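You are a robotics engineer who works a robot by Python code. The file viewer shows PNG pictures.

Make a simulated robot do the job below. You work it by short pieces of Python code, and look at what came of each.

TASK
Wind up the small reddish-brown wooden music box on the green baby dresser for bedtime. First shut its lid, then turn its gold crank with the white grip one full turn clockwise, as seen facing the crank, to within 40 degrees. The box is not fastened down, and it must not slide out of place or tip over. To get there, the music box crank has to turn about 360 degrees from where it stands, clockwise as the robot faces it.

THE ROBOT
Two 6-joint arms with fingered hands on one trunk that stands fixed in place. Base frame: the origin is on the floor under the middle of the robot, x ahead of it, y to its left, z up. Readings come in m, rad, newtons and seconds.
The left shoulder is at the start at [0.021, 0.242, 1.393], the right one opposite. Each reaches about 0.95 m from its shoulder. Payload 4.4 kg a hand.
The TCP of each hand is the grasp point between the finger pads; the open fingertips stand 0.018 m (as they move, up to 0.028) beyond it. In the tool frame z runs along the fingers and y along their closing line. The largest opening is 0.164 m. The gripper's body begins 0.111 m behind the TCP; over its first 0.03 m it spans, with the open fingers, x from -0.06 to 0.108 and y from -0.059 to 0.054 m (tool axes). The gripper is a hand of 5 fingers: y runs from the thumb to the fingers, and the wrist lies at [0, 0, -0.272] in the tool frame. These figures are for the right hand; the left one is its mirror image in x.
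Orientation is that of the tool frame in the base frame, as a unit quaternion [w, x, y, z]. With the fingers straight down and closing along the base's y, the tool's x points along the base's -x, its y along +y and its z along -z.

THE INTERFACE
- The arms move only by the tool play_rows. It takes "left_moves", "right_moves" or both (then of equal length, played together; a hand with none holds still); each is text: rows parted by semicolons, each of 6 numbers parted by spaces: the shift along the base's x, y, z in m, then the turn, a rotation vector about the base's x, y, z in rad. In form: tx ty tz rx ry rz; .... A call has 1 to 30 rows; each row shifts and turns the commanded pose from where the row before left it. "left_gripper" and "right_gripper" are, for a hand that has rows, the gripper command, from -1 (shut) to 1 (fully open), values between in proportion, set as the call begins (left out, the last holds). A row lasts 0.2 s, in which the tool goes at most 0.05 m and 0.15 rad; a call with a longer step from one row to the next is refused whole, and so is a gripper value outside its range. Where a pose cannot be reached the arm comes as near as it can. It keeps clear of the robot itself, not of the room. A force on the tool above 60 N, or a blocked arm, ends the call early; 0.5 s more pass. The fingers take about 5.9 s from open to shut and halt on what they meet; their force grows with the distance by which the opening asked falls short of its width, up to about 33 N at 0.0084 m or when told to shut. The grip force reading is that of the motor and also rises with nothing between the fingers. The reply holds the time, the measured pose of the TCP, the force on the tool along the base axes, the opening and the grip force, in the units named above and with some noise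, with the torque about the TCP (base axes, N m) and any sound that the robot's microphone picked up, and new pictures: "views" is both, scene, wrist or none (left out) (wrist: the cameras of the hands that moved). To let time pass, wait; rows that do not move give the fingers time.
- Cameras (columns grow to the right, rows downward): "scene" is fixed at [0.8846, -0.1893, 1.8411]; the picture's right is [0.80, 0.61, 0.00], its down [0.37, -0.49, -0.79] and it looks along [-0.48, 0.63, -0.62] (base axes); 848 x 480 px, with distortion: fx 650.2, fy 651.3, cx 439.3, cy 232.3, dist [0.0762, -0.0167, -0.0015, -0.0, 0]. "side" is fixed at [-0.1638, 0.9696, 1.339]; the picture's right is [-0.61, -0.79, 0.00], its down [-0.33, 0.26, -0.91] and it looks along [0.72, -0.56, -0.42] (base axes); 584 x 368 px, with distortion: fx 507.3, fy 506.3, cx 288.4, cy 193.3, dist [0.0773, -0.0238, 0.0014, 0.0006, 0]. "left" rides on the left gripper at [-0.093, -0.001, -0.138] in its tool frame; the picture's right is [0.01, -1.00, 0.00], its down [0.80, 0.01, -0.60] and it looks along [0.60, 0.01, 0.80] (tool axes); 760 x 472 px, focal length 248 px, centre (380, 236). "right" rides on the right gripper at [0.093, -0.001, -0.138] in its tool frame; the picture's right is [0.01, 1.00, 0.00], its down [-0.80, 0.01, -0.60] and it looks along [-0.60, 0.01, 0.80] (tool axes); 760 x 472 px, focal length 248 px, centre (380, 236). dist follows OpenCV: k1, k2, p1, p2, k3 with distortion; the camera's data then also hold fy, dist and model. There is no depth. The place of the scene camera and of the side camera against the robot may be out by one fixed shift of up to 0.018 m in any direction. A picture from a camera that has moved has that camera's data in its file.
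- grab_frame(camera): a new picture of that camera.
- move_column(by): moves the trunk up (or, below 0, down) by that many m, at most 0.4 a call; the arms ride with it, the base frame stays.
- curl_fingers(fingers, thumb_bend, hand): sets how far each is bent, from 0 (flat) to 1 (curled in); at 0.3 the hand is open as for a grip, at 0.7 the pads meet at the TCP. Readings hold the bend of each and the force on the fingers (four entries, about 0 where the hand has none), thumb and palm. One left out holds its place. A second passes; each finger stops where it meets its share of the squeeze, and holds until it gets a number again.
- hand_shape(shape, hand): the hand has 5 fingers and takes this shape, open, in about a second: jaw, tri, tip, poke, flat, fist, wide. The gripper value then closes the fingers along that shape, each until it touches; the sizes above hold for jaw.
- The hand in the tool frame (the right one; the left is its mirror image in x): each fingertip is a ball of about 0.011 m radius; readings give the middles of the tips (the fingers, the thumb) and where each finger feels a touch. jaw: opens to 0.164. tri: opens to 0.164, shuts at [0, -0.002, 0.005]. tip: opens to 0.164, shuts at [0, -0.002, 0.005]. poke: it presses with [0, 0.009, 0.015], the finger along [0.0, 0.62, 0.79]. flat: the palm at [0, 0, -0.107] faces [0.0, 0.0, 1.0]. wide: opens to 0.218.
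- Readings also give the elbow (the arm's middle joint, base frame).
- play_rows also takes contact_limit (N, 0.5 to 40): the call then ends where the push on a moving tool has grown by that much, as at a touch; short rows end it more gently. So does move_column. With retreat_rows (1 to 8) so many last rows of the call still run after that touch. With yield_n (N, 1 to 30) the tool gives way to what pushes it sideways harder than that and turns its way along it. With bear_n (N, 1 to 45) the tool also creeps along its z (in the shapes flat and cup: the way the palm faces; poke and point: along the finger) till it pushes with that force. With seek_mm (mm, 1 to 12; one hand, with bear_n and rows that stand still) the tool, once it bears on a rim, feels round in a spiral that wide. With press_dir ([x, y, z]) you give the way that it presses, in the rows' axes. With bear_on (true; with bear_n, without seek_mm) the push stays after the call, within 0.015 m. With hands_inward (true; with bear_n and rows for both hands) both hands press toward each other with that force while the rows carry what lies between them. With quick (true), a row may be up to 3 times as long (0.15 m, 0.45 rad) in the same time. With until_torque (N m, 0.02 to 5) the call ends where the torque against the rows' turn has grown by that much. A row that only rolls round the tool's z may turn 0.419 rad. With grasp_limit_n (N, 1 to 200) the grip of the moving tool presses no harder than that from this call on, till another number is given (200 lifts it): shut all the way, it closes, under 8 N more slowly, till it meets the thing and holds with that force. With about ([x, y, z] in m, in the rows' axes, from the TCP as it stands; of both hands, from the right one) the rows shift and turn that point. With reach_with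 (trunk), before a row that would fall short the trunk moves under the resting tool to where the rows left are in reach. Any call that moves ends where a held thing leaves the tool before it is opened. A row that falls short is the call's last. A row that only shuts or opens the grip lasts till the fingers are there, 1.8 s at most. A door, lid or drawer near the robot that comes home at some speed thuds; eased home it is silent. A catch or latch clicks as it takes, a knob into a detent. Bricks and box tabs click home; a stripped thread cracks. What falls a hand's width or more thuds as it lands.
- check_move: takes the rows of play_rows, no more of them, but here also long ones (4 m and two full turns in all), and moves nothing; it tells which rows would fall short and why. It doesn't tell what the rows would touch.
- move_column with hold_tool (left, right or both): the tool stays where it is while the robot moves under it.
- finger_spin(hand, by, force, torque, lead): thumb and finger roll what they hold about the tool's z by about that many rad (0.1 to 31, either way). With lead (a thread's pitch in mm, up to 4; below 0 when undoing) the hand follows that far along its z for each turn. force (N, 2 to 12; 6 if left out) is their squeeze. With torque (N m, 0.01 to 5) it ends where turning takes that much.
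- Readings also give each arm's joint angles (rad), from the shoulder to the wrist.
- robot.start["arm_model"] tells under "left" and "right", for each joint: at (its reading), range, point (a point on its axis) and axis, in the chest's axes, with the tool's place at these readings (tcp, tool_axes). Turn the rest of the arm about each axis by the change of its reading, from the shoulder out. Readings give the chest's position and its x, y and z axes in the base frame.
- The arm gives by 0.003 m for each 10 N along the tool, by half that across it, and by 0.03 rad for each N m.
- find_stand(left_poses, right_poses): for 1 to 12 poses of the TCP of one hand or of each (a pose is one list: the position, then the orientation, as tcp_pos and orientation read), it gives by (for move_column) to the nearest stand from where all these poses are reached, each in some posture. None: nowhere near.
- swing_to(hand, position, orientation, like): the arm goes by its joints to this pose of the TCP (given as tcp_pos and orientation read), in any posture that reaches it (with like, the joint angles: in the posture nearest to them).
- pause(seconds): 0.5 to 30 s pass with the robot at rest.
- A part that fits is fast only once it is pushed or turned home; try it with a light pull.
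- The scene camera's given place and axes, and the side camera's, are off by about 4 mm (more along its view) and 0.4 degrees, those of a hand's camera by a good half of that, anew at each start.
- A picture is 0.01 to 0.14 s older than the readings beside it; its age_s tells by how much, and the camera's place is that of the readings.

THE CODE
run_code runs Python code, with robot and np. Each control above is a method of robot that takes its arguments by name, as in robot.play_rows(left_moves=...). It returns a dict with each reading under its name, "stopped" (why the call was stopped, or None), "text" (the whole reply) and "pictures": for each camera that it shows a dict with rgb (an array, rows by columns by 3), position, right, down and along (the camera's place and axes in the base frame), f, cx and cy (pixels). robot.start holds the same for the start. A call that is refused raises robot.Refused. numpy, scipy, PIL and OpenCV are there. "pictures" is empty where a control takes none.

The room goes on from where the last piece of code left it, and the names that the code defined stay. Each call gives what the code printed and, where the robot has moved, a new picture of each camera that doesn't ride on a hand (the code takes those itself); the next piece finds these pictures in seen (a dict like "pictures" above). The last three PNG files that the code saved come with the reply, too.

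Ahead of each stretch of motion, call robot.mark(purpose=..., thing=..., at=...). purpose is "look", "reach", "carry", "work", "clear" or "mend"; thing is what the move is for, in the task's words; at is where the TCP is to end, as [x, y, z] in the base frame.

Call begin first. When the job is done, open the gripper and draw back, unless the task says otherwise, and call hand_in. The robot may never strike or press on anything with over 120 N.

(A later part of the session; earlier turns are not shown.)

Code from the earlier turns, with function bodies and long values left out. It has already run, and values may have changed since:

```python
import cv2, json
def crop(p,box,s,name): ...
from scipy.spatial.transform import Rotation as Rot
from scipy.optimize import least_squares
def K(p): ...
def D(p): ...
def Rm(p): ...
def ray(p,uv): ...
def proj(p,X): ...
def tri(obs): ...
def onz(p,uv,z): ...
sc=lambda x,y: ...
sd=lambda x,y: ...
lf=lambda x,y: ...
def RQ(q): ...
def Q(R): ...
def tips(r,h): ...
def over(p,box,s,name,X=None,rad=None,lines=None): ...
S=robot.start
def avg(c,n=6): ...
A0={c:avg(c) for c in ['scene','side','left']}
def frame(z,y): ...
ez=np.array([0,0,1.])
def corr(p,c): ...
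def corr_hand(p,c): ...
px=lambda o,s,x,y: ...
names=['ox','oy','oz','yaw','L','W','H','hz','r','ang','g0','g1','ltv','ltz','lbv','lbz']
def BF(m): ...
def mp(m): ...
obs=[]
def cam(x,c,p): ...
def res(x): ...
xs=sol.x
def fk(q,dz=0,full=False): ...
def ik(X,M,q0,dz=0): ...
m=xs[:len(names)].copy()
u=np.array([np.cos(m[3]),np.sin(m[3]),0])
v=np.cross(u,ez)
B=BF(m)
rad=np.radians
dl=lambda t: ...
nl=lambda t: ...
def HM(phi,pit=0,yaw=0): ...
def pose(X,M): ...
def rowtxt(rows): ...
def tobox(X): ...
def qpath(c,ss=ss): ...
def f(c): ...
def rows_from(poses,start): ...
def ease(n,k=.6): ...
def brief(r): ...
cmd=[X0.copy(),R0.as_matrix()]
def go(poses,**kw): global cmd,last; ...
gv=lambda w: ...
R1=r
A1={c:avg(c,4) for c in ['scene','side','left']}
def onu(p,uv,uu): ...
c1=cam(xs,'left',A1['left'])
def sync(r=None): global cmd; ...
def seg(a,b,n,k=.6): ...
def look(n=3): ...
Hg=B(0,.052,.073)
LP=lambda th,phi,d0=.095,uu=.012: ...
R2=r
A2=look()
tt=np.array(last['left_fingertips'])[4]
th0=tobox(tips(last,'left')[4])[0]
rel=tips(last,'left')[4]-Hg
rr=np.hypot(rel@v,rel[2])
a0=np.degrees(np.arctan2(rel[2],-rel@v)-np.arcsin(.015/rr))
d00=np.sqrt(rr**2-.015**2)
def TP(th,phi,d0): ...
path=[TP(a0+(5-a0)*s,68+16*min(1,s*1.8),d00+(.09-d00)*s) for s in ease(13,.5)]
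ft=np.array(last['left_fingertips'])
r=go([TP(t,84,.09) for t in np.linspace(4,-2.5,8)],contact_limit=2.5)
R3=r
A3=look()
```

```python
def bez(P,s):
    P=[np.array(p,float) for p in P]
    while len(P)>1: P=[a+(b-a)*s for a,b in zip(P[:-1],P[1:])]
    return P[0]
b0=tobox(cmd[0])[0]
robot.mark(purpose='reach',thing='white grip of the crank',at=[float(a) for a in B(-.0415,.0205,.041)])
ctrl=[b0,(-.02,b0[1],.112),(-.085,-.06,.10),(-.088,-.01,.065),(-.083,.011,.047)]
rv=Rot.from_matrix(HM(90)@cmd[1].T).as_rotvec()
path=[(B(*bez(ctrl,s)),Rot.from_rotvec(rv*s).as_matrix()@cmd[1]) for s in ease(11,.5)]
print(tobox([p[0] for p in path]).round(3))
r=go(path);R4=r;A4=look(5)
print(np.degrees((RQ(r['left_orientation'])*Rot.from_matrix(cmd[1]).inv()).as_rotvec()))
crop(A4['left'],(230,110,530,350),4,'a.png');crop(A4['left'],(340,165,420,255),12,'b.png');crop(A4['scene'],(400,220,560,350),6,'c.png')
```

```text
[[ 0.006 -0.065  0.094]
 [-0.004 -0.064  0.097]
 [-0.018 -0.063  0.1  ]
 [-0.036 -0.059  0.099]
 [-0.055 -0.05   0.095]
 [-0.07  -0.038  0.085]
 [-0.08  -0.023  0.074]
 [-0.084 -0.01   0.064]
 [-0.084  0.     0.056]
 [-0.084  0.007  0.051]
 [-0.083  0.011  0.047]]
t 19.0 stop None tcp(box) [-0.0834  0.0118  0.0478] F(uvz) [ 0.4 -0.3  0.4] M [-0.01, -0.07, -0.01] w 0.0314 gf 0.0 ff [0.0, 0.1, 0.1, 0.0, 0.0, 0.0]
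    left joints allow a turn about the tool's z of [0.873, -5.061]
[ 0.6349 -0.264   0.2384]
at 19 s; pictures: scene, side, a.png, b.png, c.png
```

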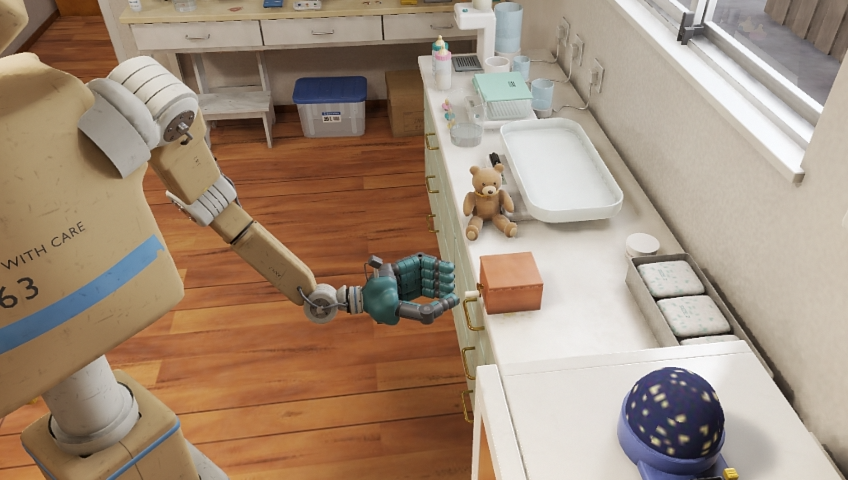

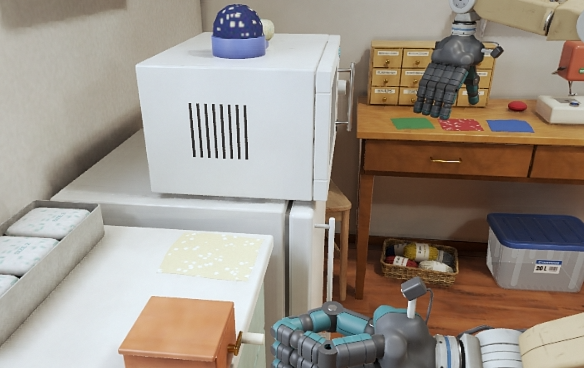

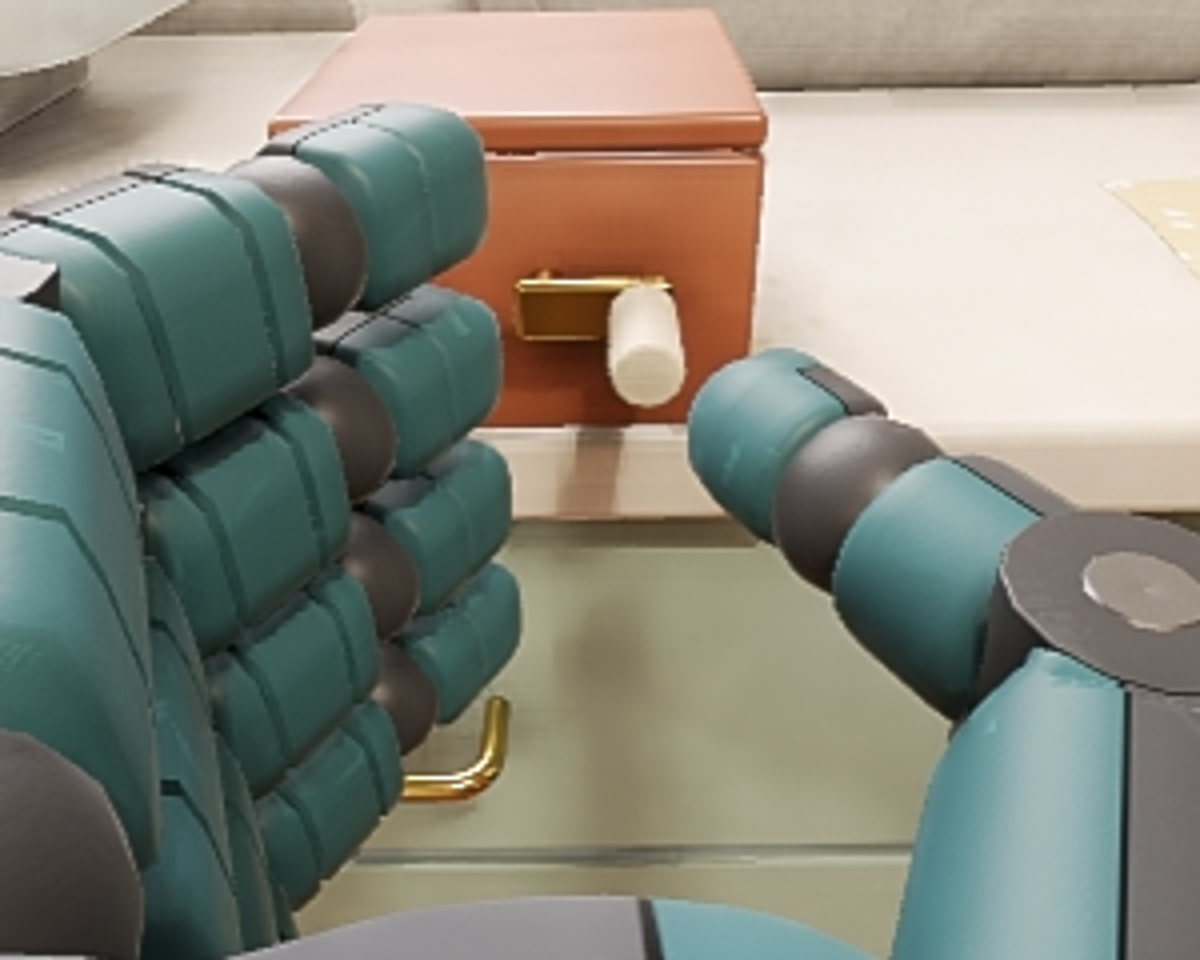

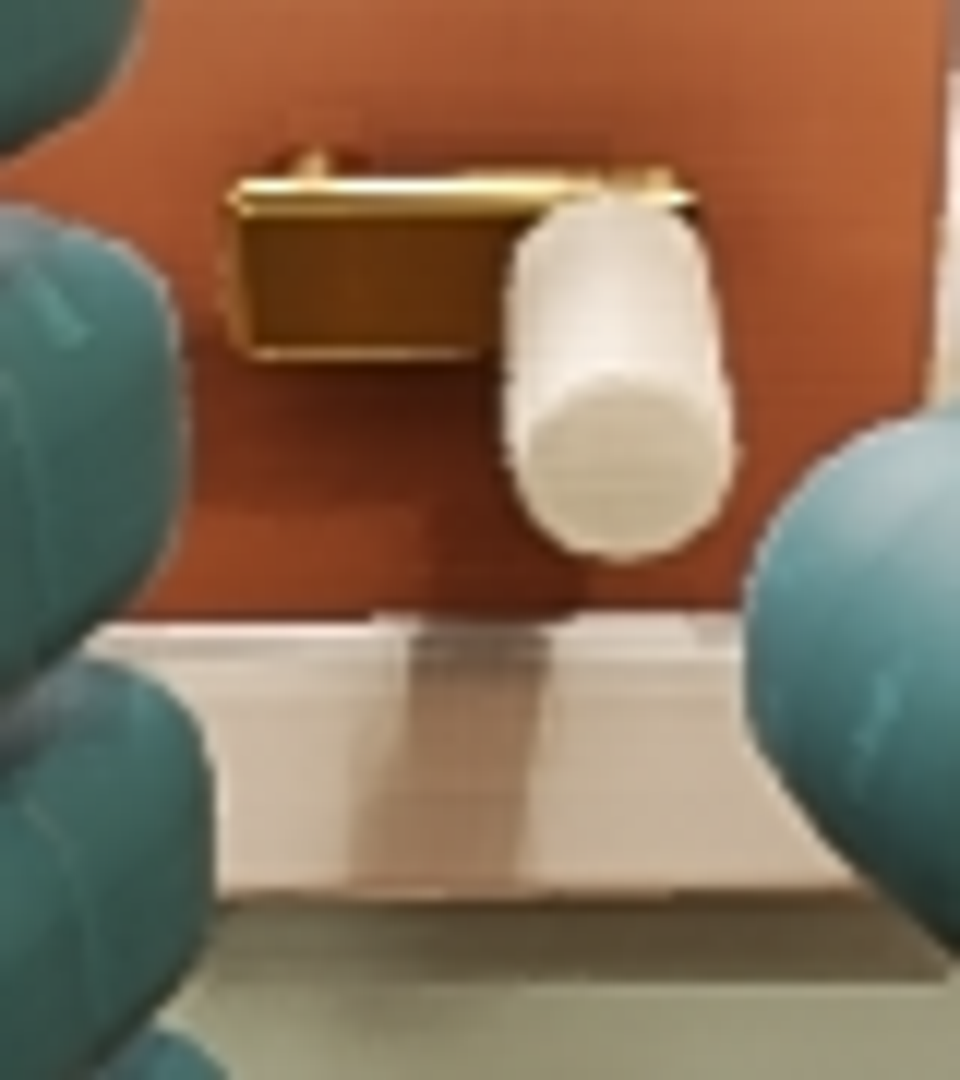

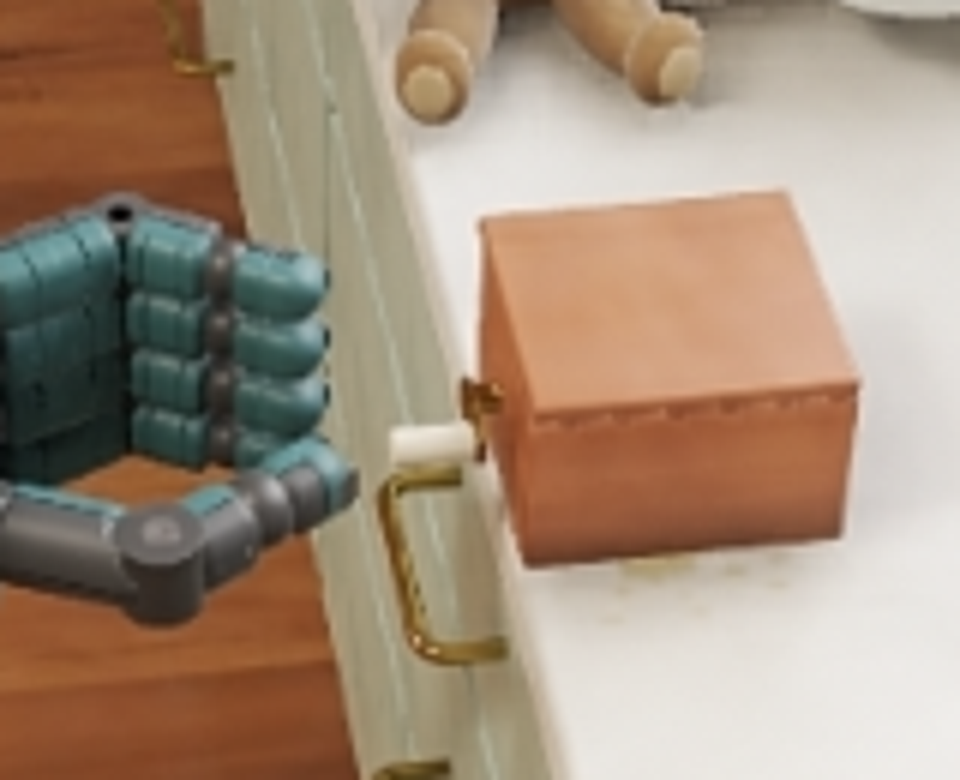

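```python
obs0=list(obs)
obs+= [('left',A4['left'],'grip_end',px((340,165),12,622,466),.3),('left',A4['left'],'grip_base',px((340,165),12,608,277),.5),('left',A4['left'],'hub',px((340,165),12,320,282),.5),
 ('left',A4['left'],'bot_hinge_near',px((230,110),4,750,424),.7),('left',A4['left'],'top_hinge_near',px((230,110),4,764,152),1.),
 ('left',A3['left'],'bot_front_near',px((230,110),4,620,839),1.),
 ('left',A1['left'],'bot_hinge_near',px((320,110),6,268,1135),.7),('left',A1['left'],'grip_end',px((320,110),6,92,1193),.6),('left',A1['left'],'top_hinge_far',px((320,110),6,275,568),1.)]
sol=least_squares(res,xs,x_scale=.01);xs2=sol.x
sdv=np.sqrt(np.diag(np.linalg.inv(sol.jac.T@sol.jac)))
for i,k in enumerate(names): print(k,round(xs2[i],4),round(sdv[i],4))
print(xs2[len(names):],2*sol.cost,len(sol.fun))
M2=mp(xs2[:len(names)])
for k in ['hub','grip_base','grip_end','bot_hinge_near','bot_front_near']: print(k,tobox(M2[k])[0])
for p in [A4['left'],cam(xs2,'left',A4['left'])]:
    print(tobox(onu(p,px((340,165),12,622,466),-.0457)))
X=tips(R4,'left')
over(cam(xs2,'left',A4['left']),(300,120,460,300),6,'a.png',X,.011)
over(cam(xs2,'scene',A4['scene']),(420,245,510,325),12,'b.png',X,.011)
over(cam(xs2,'side',A4['side']),(215,290,325,368),10,'c.png',X,.011)
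```

```text
ox 0.3129 0.0008
oy 0.7076 0.0013
oz 0.8189 0.001
yaw 0.7877 0.004
L 0.1187 0.0006
W 0.0982 0.0006
H 0.0698 0.0009
hz 0.0398 0.0008
r 0.0218 0.0004
ang 0.0226 0.0226
g0 -0.0155 0.0005
g1 -0.0453 0.0006
ltv 0.0818 0.0012
ltz 0.1816 0.0015
lbv 0.0554 0.002
lbz 0.0751 0.0018
[ 0.003  -0.0017 -0.0032 -0.0015 -0.0013  0.0011 -0.0026  0.0049  0.0034  0.0021  0.001  -0.0017  0.0013 -0.0005 -0.0008  0.0009  0.0012  0.0002 -0.0009
 -0.0001 -0.0002] 51.62294320588772 123
hub [-0.0162  0.0002  0.0395]
grip_base [-0.0161  0.022   0.04  ]
grip_end [-0.0459  0.0221  0.04  ]
bot_hinge_near [-0.0004  0.0492 -0.0003]
bot_front_near [-0.0009 -0.049  -0.0003]
[[-0.0457  0.0211  0.0415]]
[[-0.0457  0.022   0.0399]]
at 19 s; pictures: a.png, b.png, c.png
```

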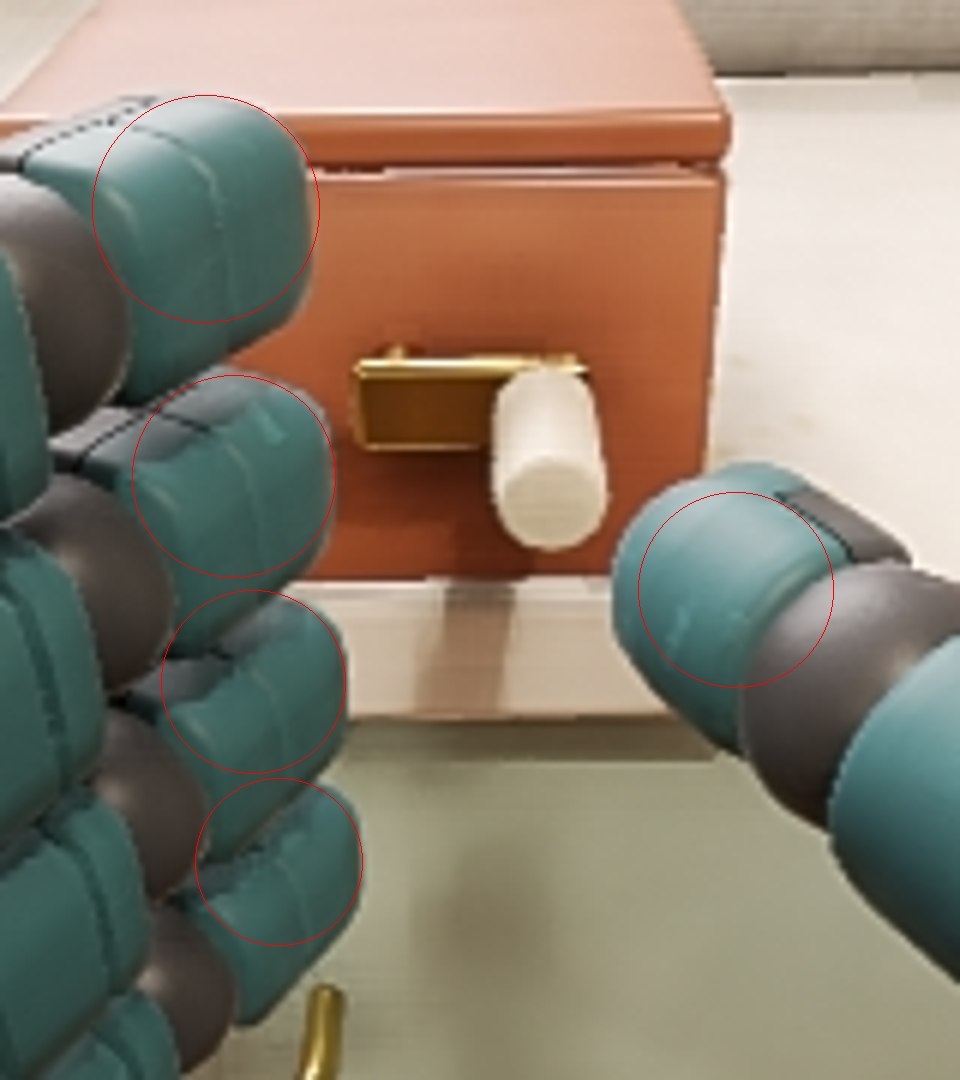

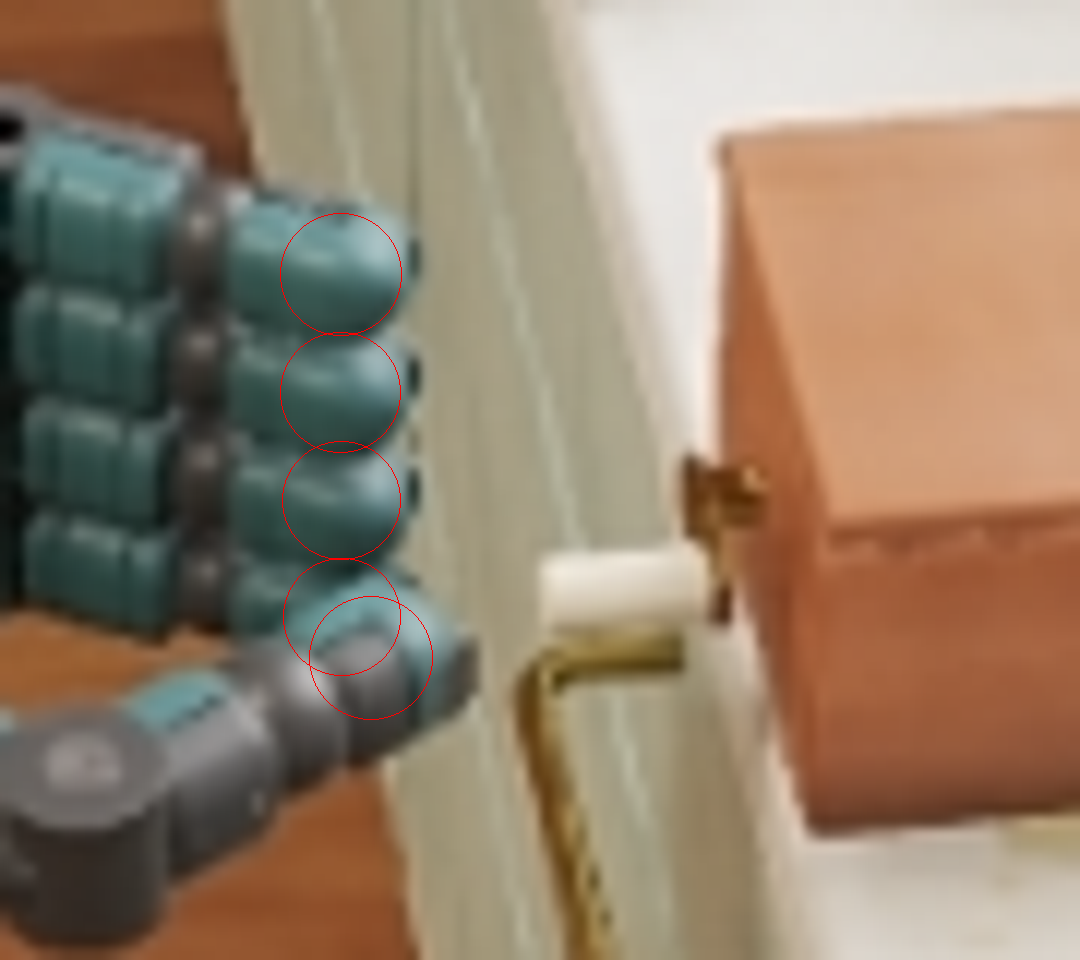

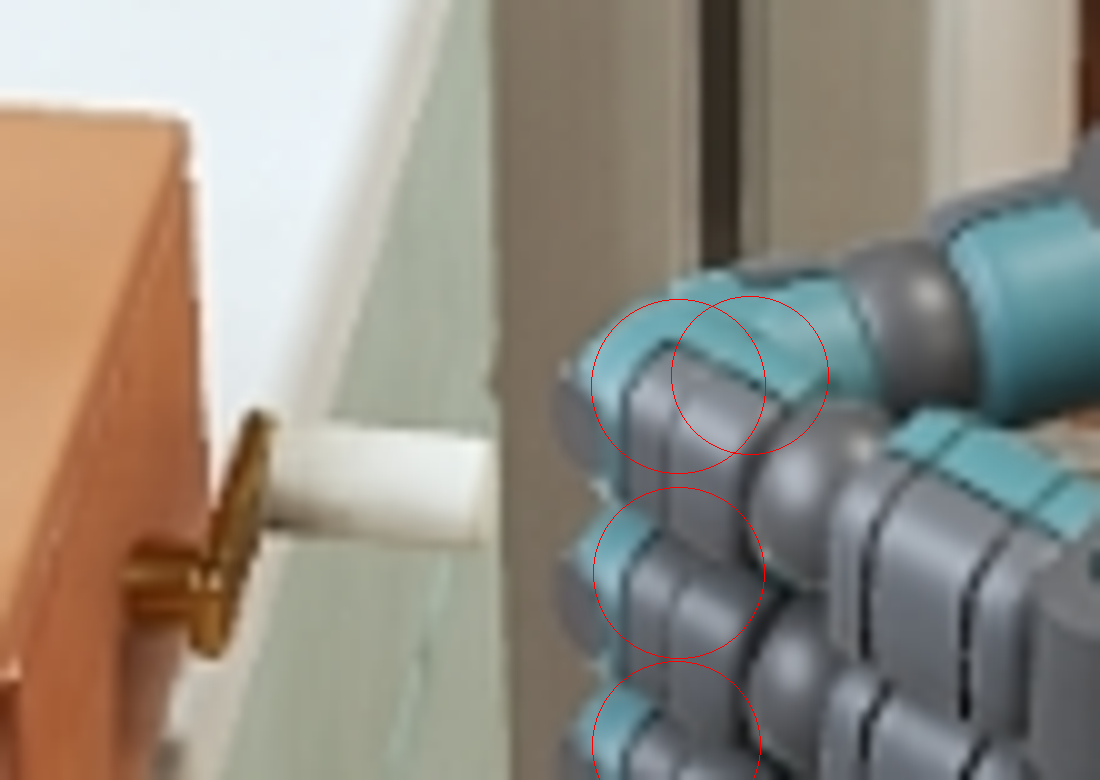

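```python
sync();b0=tobox(cmd[0])[0]
ctrl=[b0,(-.078,.023,.040),(-.066,.024,.040),(-.042,.024,.040)]
r=go([(B(*bez(ctrl,s)),HM(90)) for s in ease(7,.5)]);R5=r;A5=look()
p=cam(xs2,'left',A5['left']);print('cam',tobox(p['position']))
over(p,(300,120,460,300),6,'a.png',[M2['grip_end'],M2['hub']])
over(cam(xs2,'scene',A5['scene']),(420,245,510,325),12,'b.png')
over(cam(xs2,'side',A5['side']),(200,290,310,368),10,'c.png')
```

```text
t 20.8 stop None tcp(box) [-0.0412  0.0223  0.0379] F(uvz) [ 0.3  0.7 -0.4] M [0.03, 0.02, 0.02] w 0.0314 gf 0.1 ff [0.0, 0.1, 0.0, 0.0, 0.0, 0.0]
    left joints allow a turn about the tool's z of [0.873, -5.061]
cam [[-0.1818  0.0262  0.1294]]
at 21 s; pictures: scene, side, a.png, b.png, c.png
```

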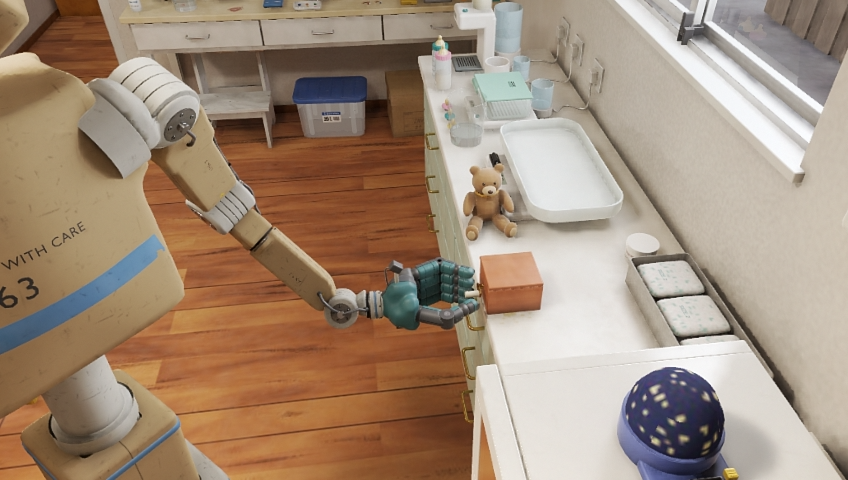

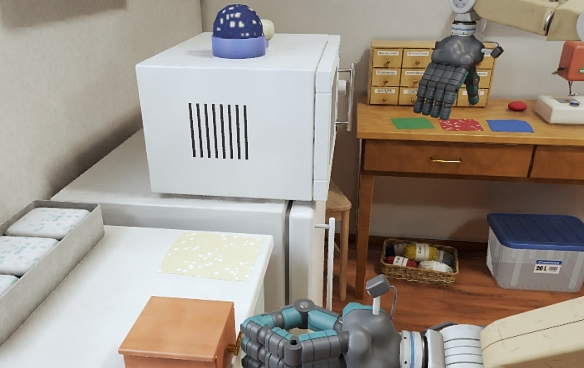

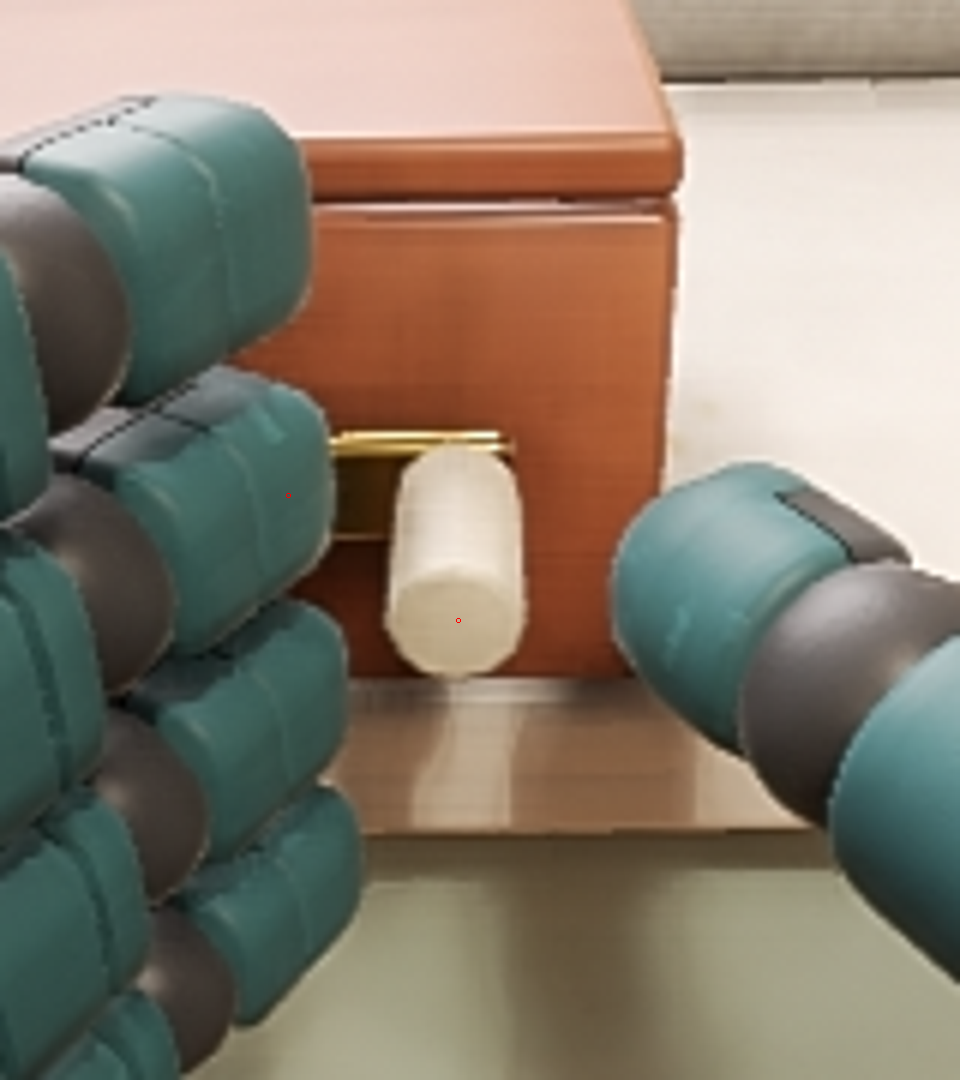

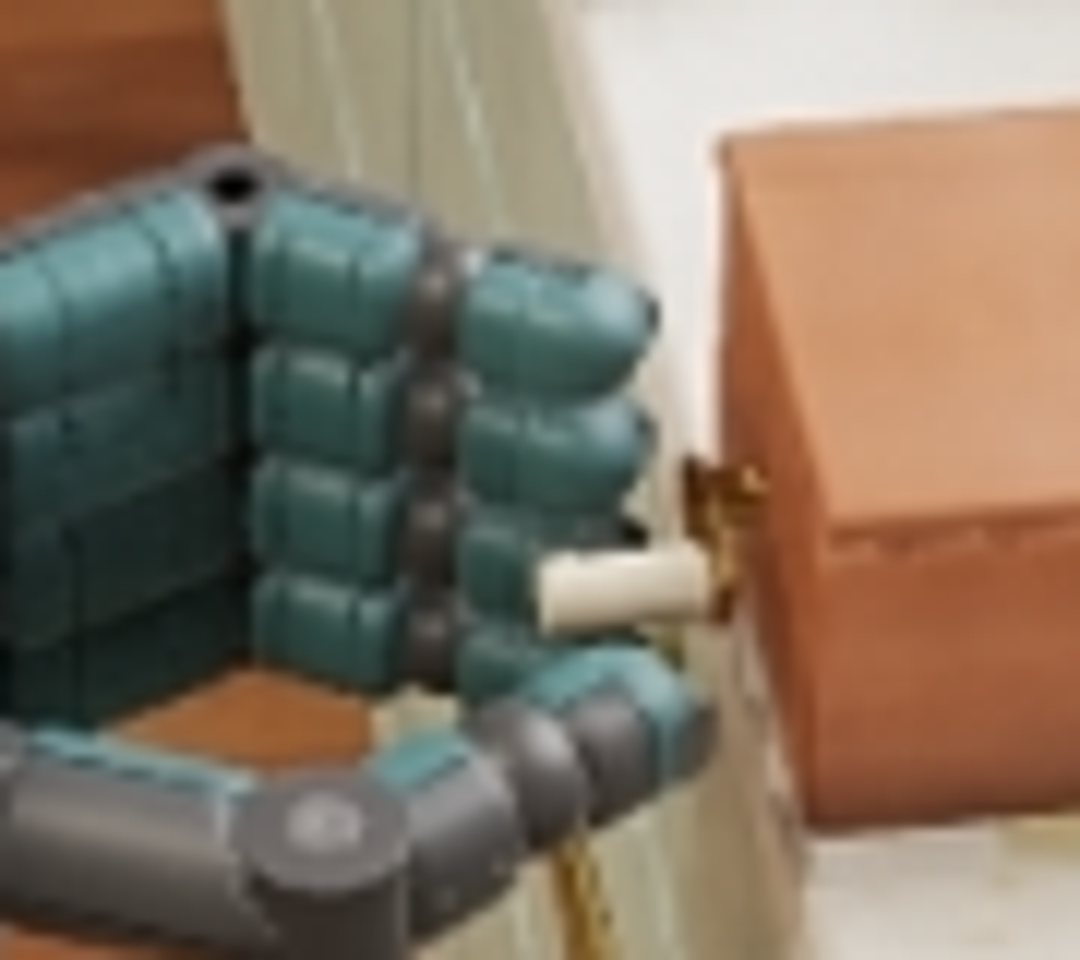

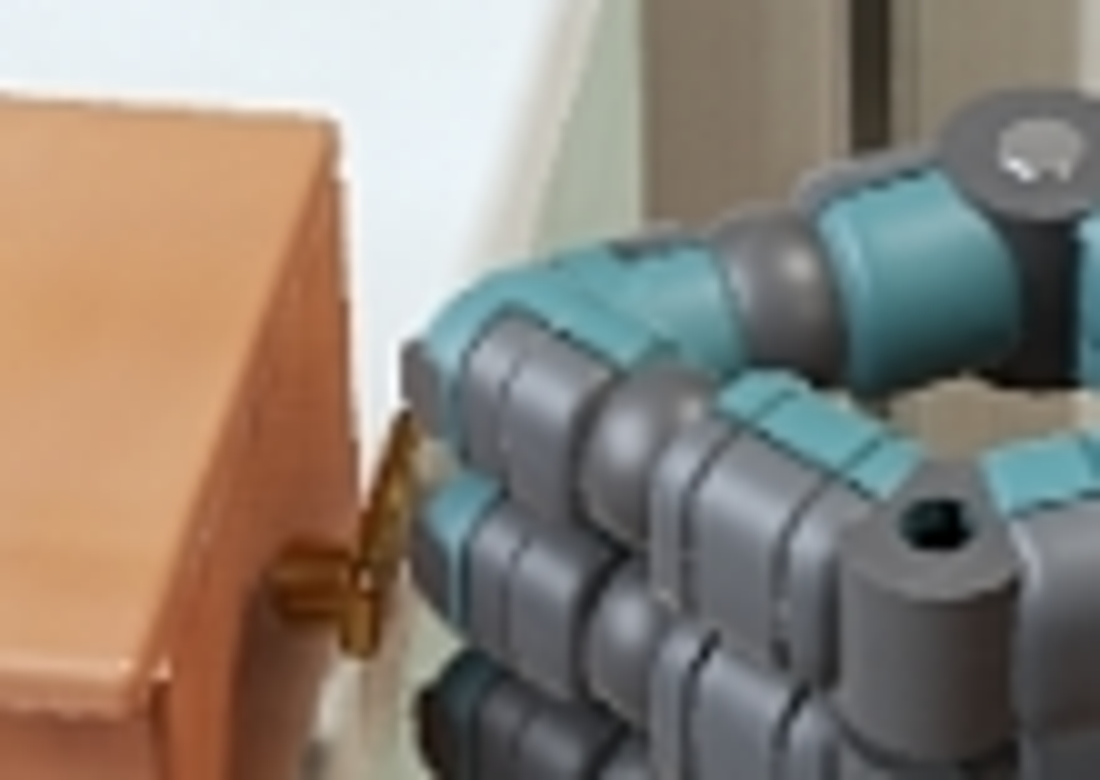

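```python
offs=np.array([Rm(A['left'])@(np.array(R['left_tcp_pos'])-A['left']['position']) for A,R in[(A0,S),(A1,R1),(A2,R2),(A3,R3),(A4,R4),(A5,R5)]]);print(offs.std(0))
off=offs.mean(0)
tcpc=lambda p:p['position']+Rm(p).T@off
print(tobox(tcpc(A4['left'])),tobox(tcpc(A5['left'])))
cmd=[tcpc(A5['left']),cmd[1]];b0=tobox(cmd[0])[0]
tgt=(B(b0[0],b0[1],.040),HM(90))
r=go([tgt]*7,left_gripper=-1,grasp_limit_n=2.5);R6=r;A6=look();print(r['left_fingertips'],tobox(tcpc(A6['left'])))
def show(A):
    over(cam(xs2,'left',A['left']),(280,90,480,300),5,'a.png',[M2['grip_end'],M2['hub'],M2['bot_hinge_near'],M2['top_hinge_near']])
    over(cam(xs2,'scene',A['scene']),(420,235,560,335),8,'b.png',[M2[k] for k in['hub','bot_hinge_near','bot_hinge_far']])
    over(cam(xs2,'side',A['side']),(110,280,310,368),6,'c.png',[M2[k] for k in['hub','top_front_near','top_front_far']])
show(A6)
```

```text
[0.0006 0.0009 0.0011]
[[-0.0827  0.0115  0.0468]] [[-0.0421  0.0233  0.0387]]
t 22.4 stop None tcp(box) [-0.0424  0.0232  0.04  ] F(uvz) [ 0.1 -1.8  0.2] M [-0.01, 0.0, 0.02] w 0.0056 gf 2.7 ff [0.0, 1.9, 1.0, 0.0, 1.4, 0.1]
    left_mean force [-0.42, 0.05, 0.11]
    left_touch [None, [-0.0058, 0.0053, 0.0065], [0.0058, 0.0062, 0.0059], None, [0.0001, -0.0056, 0.0023]]
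    right_mean force [-0.16, -0.2, -0.02]
    left joints allow a turn about the tool's z of [0.873, -5.061]
[[-0.0431, 0.0121, 0.0061], [-0.0131, 0.012, 0.0055], [0.0143, 0.0118, 0.0064], [0.043, 0.0115, 0.0063], [-0.0002, -0.0191, 0.0031]] [[-0.0403  0.0218  0.0404]]
at 22 s; pictures: scene, side, a.png, b.png, c.png
```

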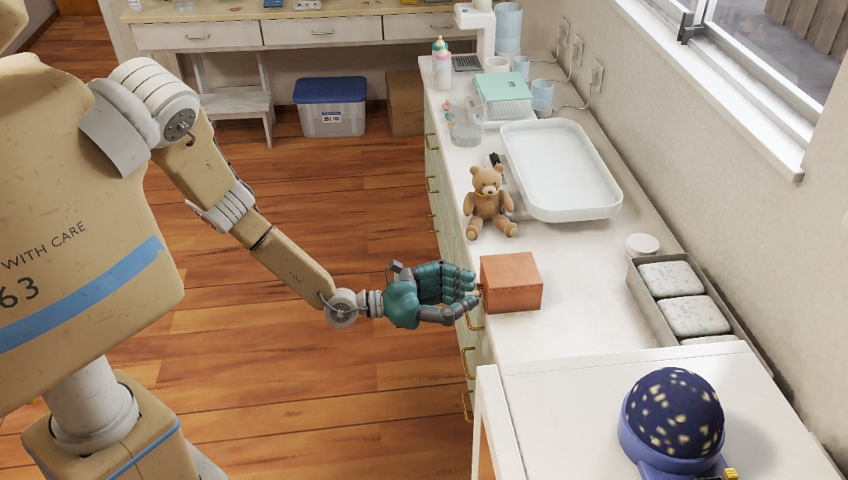

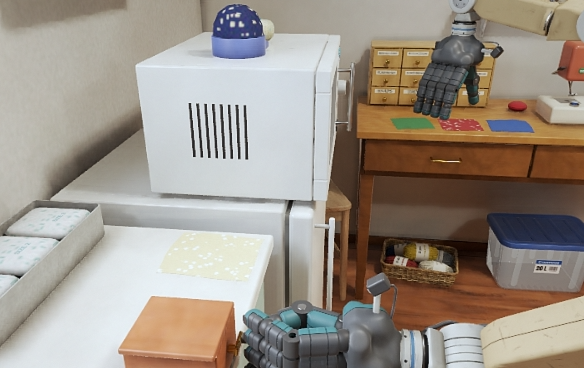

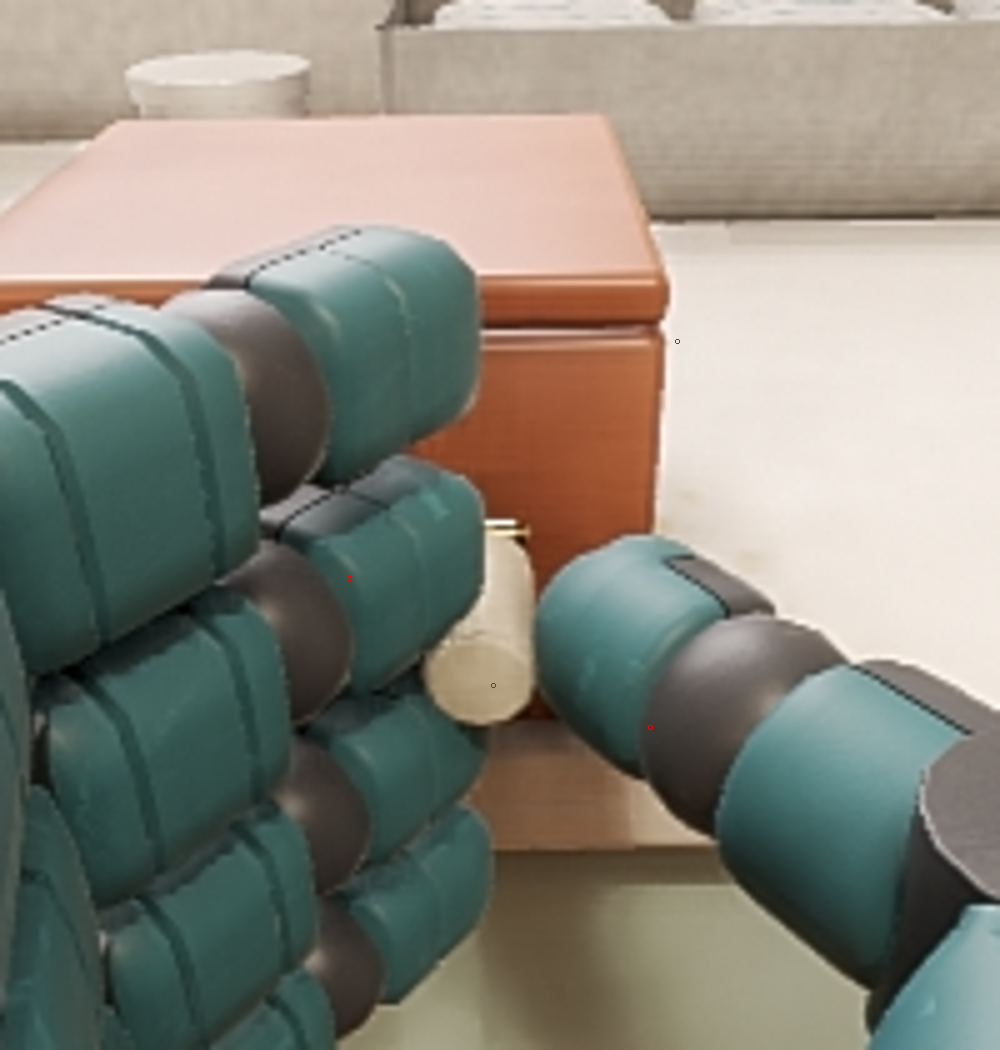

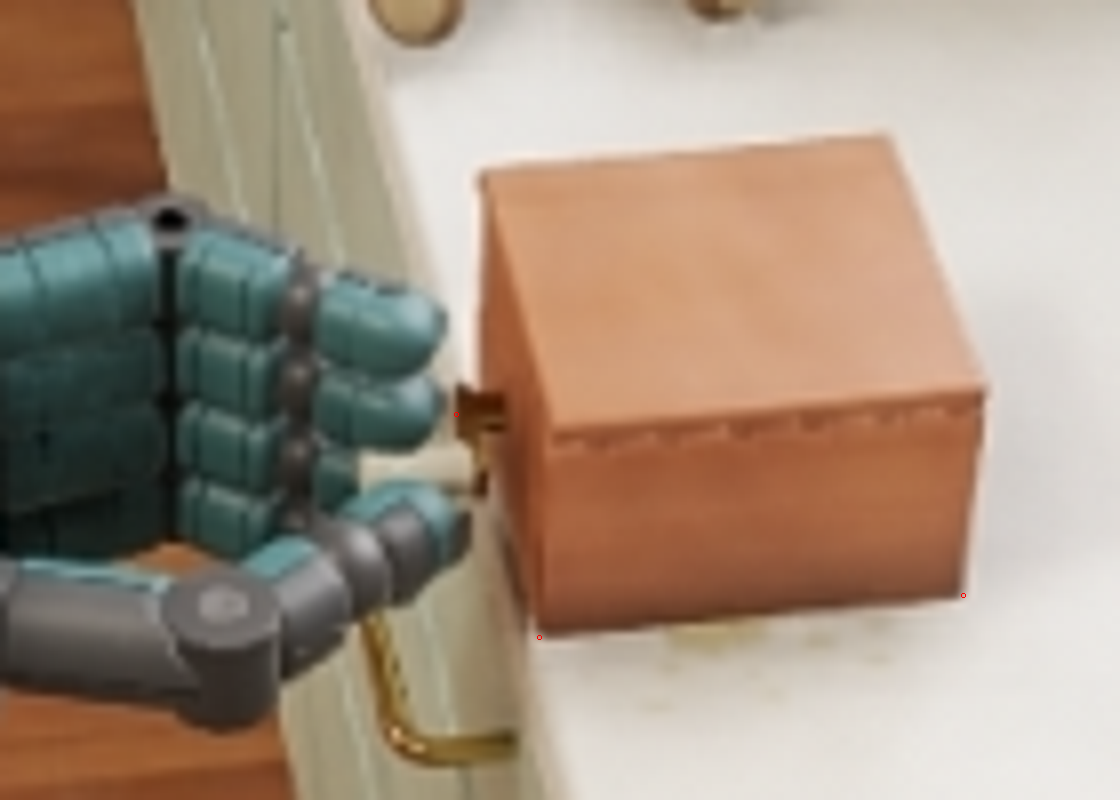

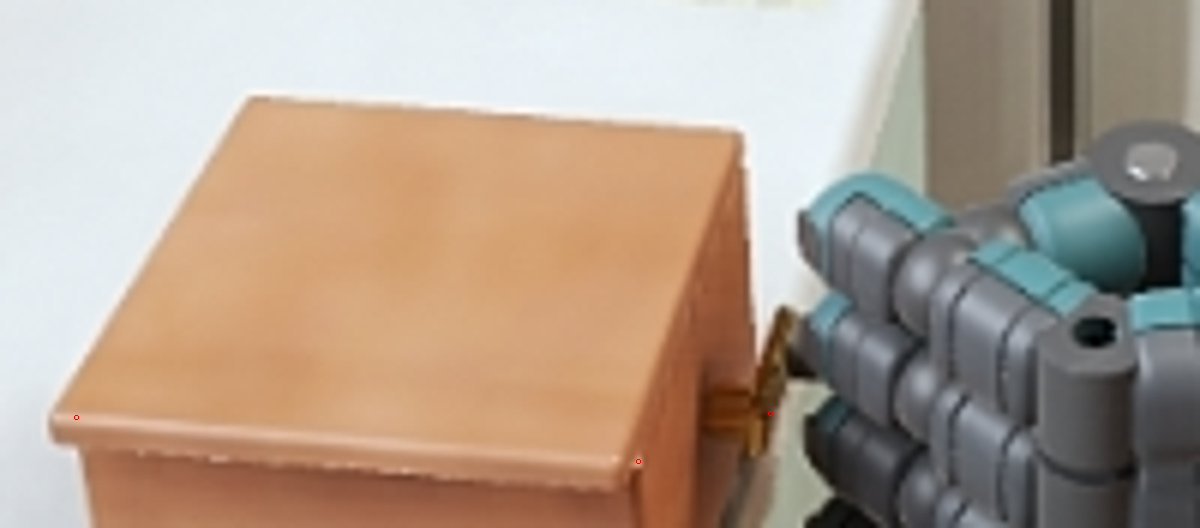

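```python
Cs=cam(xs2,'scene',A4['scene']);Cd=cam(xs2,'side',A4['side'])
lidc={'hn':B(0,.049,.078),'hf':B(.119,.049,.078),'ff':B(.119,-.06,.078)}
def track(A):
    for c,C in[('scene',Cs),('side',Cd)]:
        f=lambda im:cv2.GaussianBlur(im[...,2],(0,0),.8)
        p0=proj(C,np.array(list(lidc.values()))).astype(np.float32)
        p1,st,er=cv2.calcOpticalFlowPyrLK(f(A4[c]['rgb']),f(A[c]['rgb']),p0[:,None],None,winSize=(11,11),maxLevel=1)
        print(c,{k:((tobox(onz(C,b,X[2]))-tobox(X))[0,:2]*1000).round(1).tolist() for (k,X),b in zip(lidc.items(),p1[:,0])})
track(A6)
RC=.0219;C0=cmd[0]-RC*v
CPo=lambda a:(C0+RC*(v*np.cos(rad(a))-ez*np.sin(rad(a))),HM(90))
robot.mark(purpose='work',thing='music box crank',at=[float(a) for a in CPo(360)[0]])
r=go([CPo(a) for a in 90*ease(10,.3)]);R7=r;A7=look();track(A7);show(A7);print(tobox(cmd[0]))
```

```text
scene {'hn': [0.4, -0.1], 'hf': [-0.1, -0.0], 'ff': [-0.1, -0.0]}
side {'hn': [-0.0, 0.1], 'hf': [-0.0, -0.0], 'ff': [-0.0, 0.0]}
t 24.9 stop None tcp(box) [-0.0418  0.0008  0.0188] F(uvz) [-0.4  2.   0.1] M [0.03, 0.03, -0.04] w 0.0056 gf 2.1 ff [0.0, 1.7, 0.8, 0.0, 2.9, 0.0]
    left_touch [None, [-0.0056, 0.0067, 0.0066], [0.0057, 0.0055, 0.0059], None, [-0.0009, -0.0062, 0.0029]]
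    left joints allow a turn about the tool's z of [1.047, -4.887]
scene {'hn': [-0.6, -1.0], 'hf': [-0.6, -0.0], 'ff': [0.5, -0.0]}
side {'hn': [-0.8, -1.2], 'hf': [-0.7, -0.1], 'ff': [0.2, -0.0]}
[[-0.0421  0.0014  0.0181]]
at 25 s; pictures: scene, side, a.png, b.png, c.png
```

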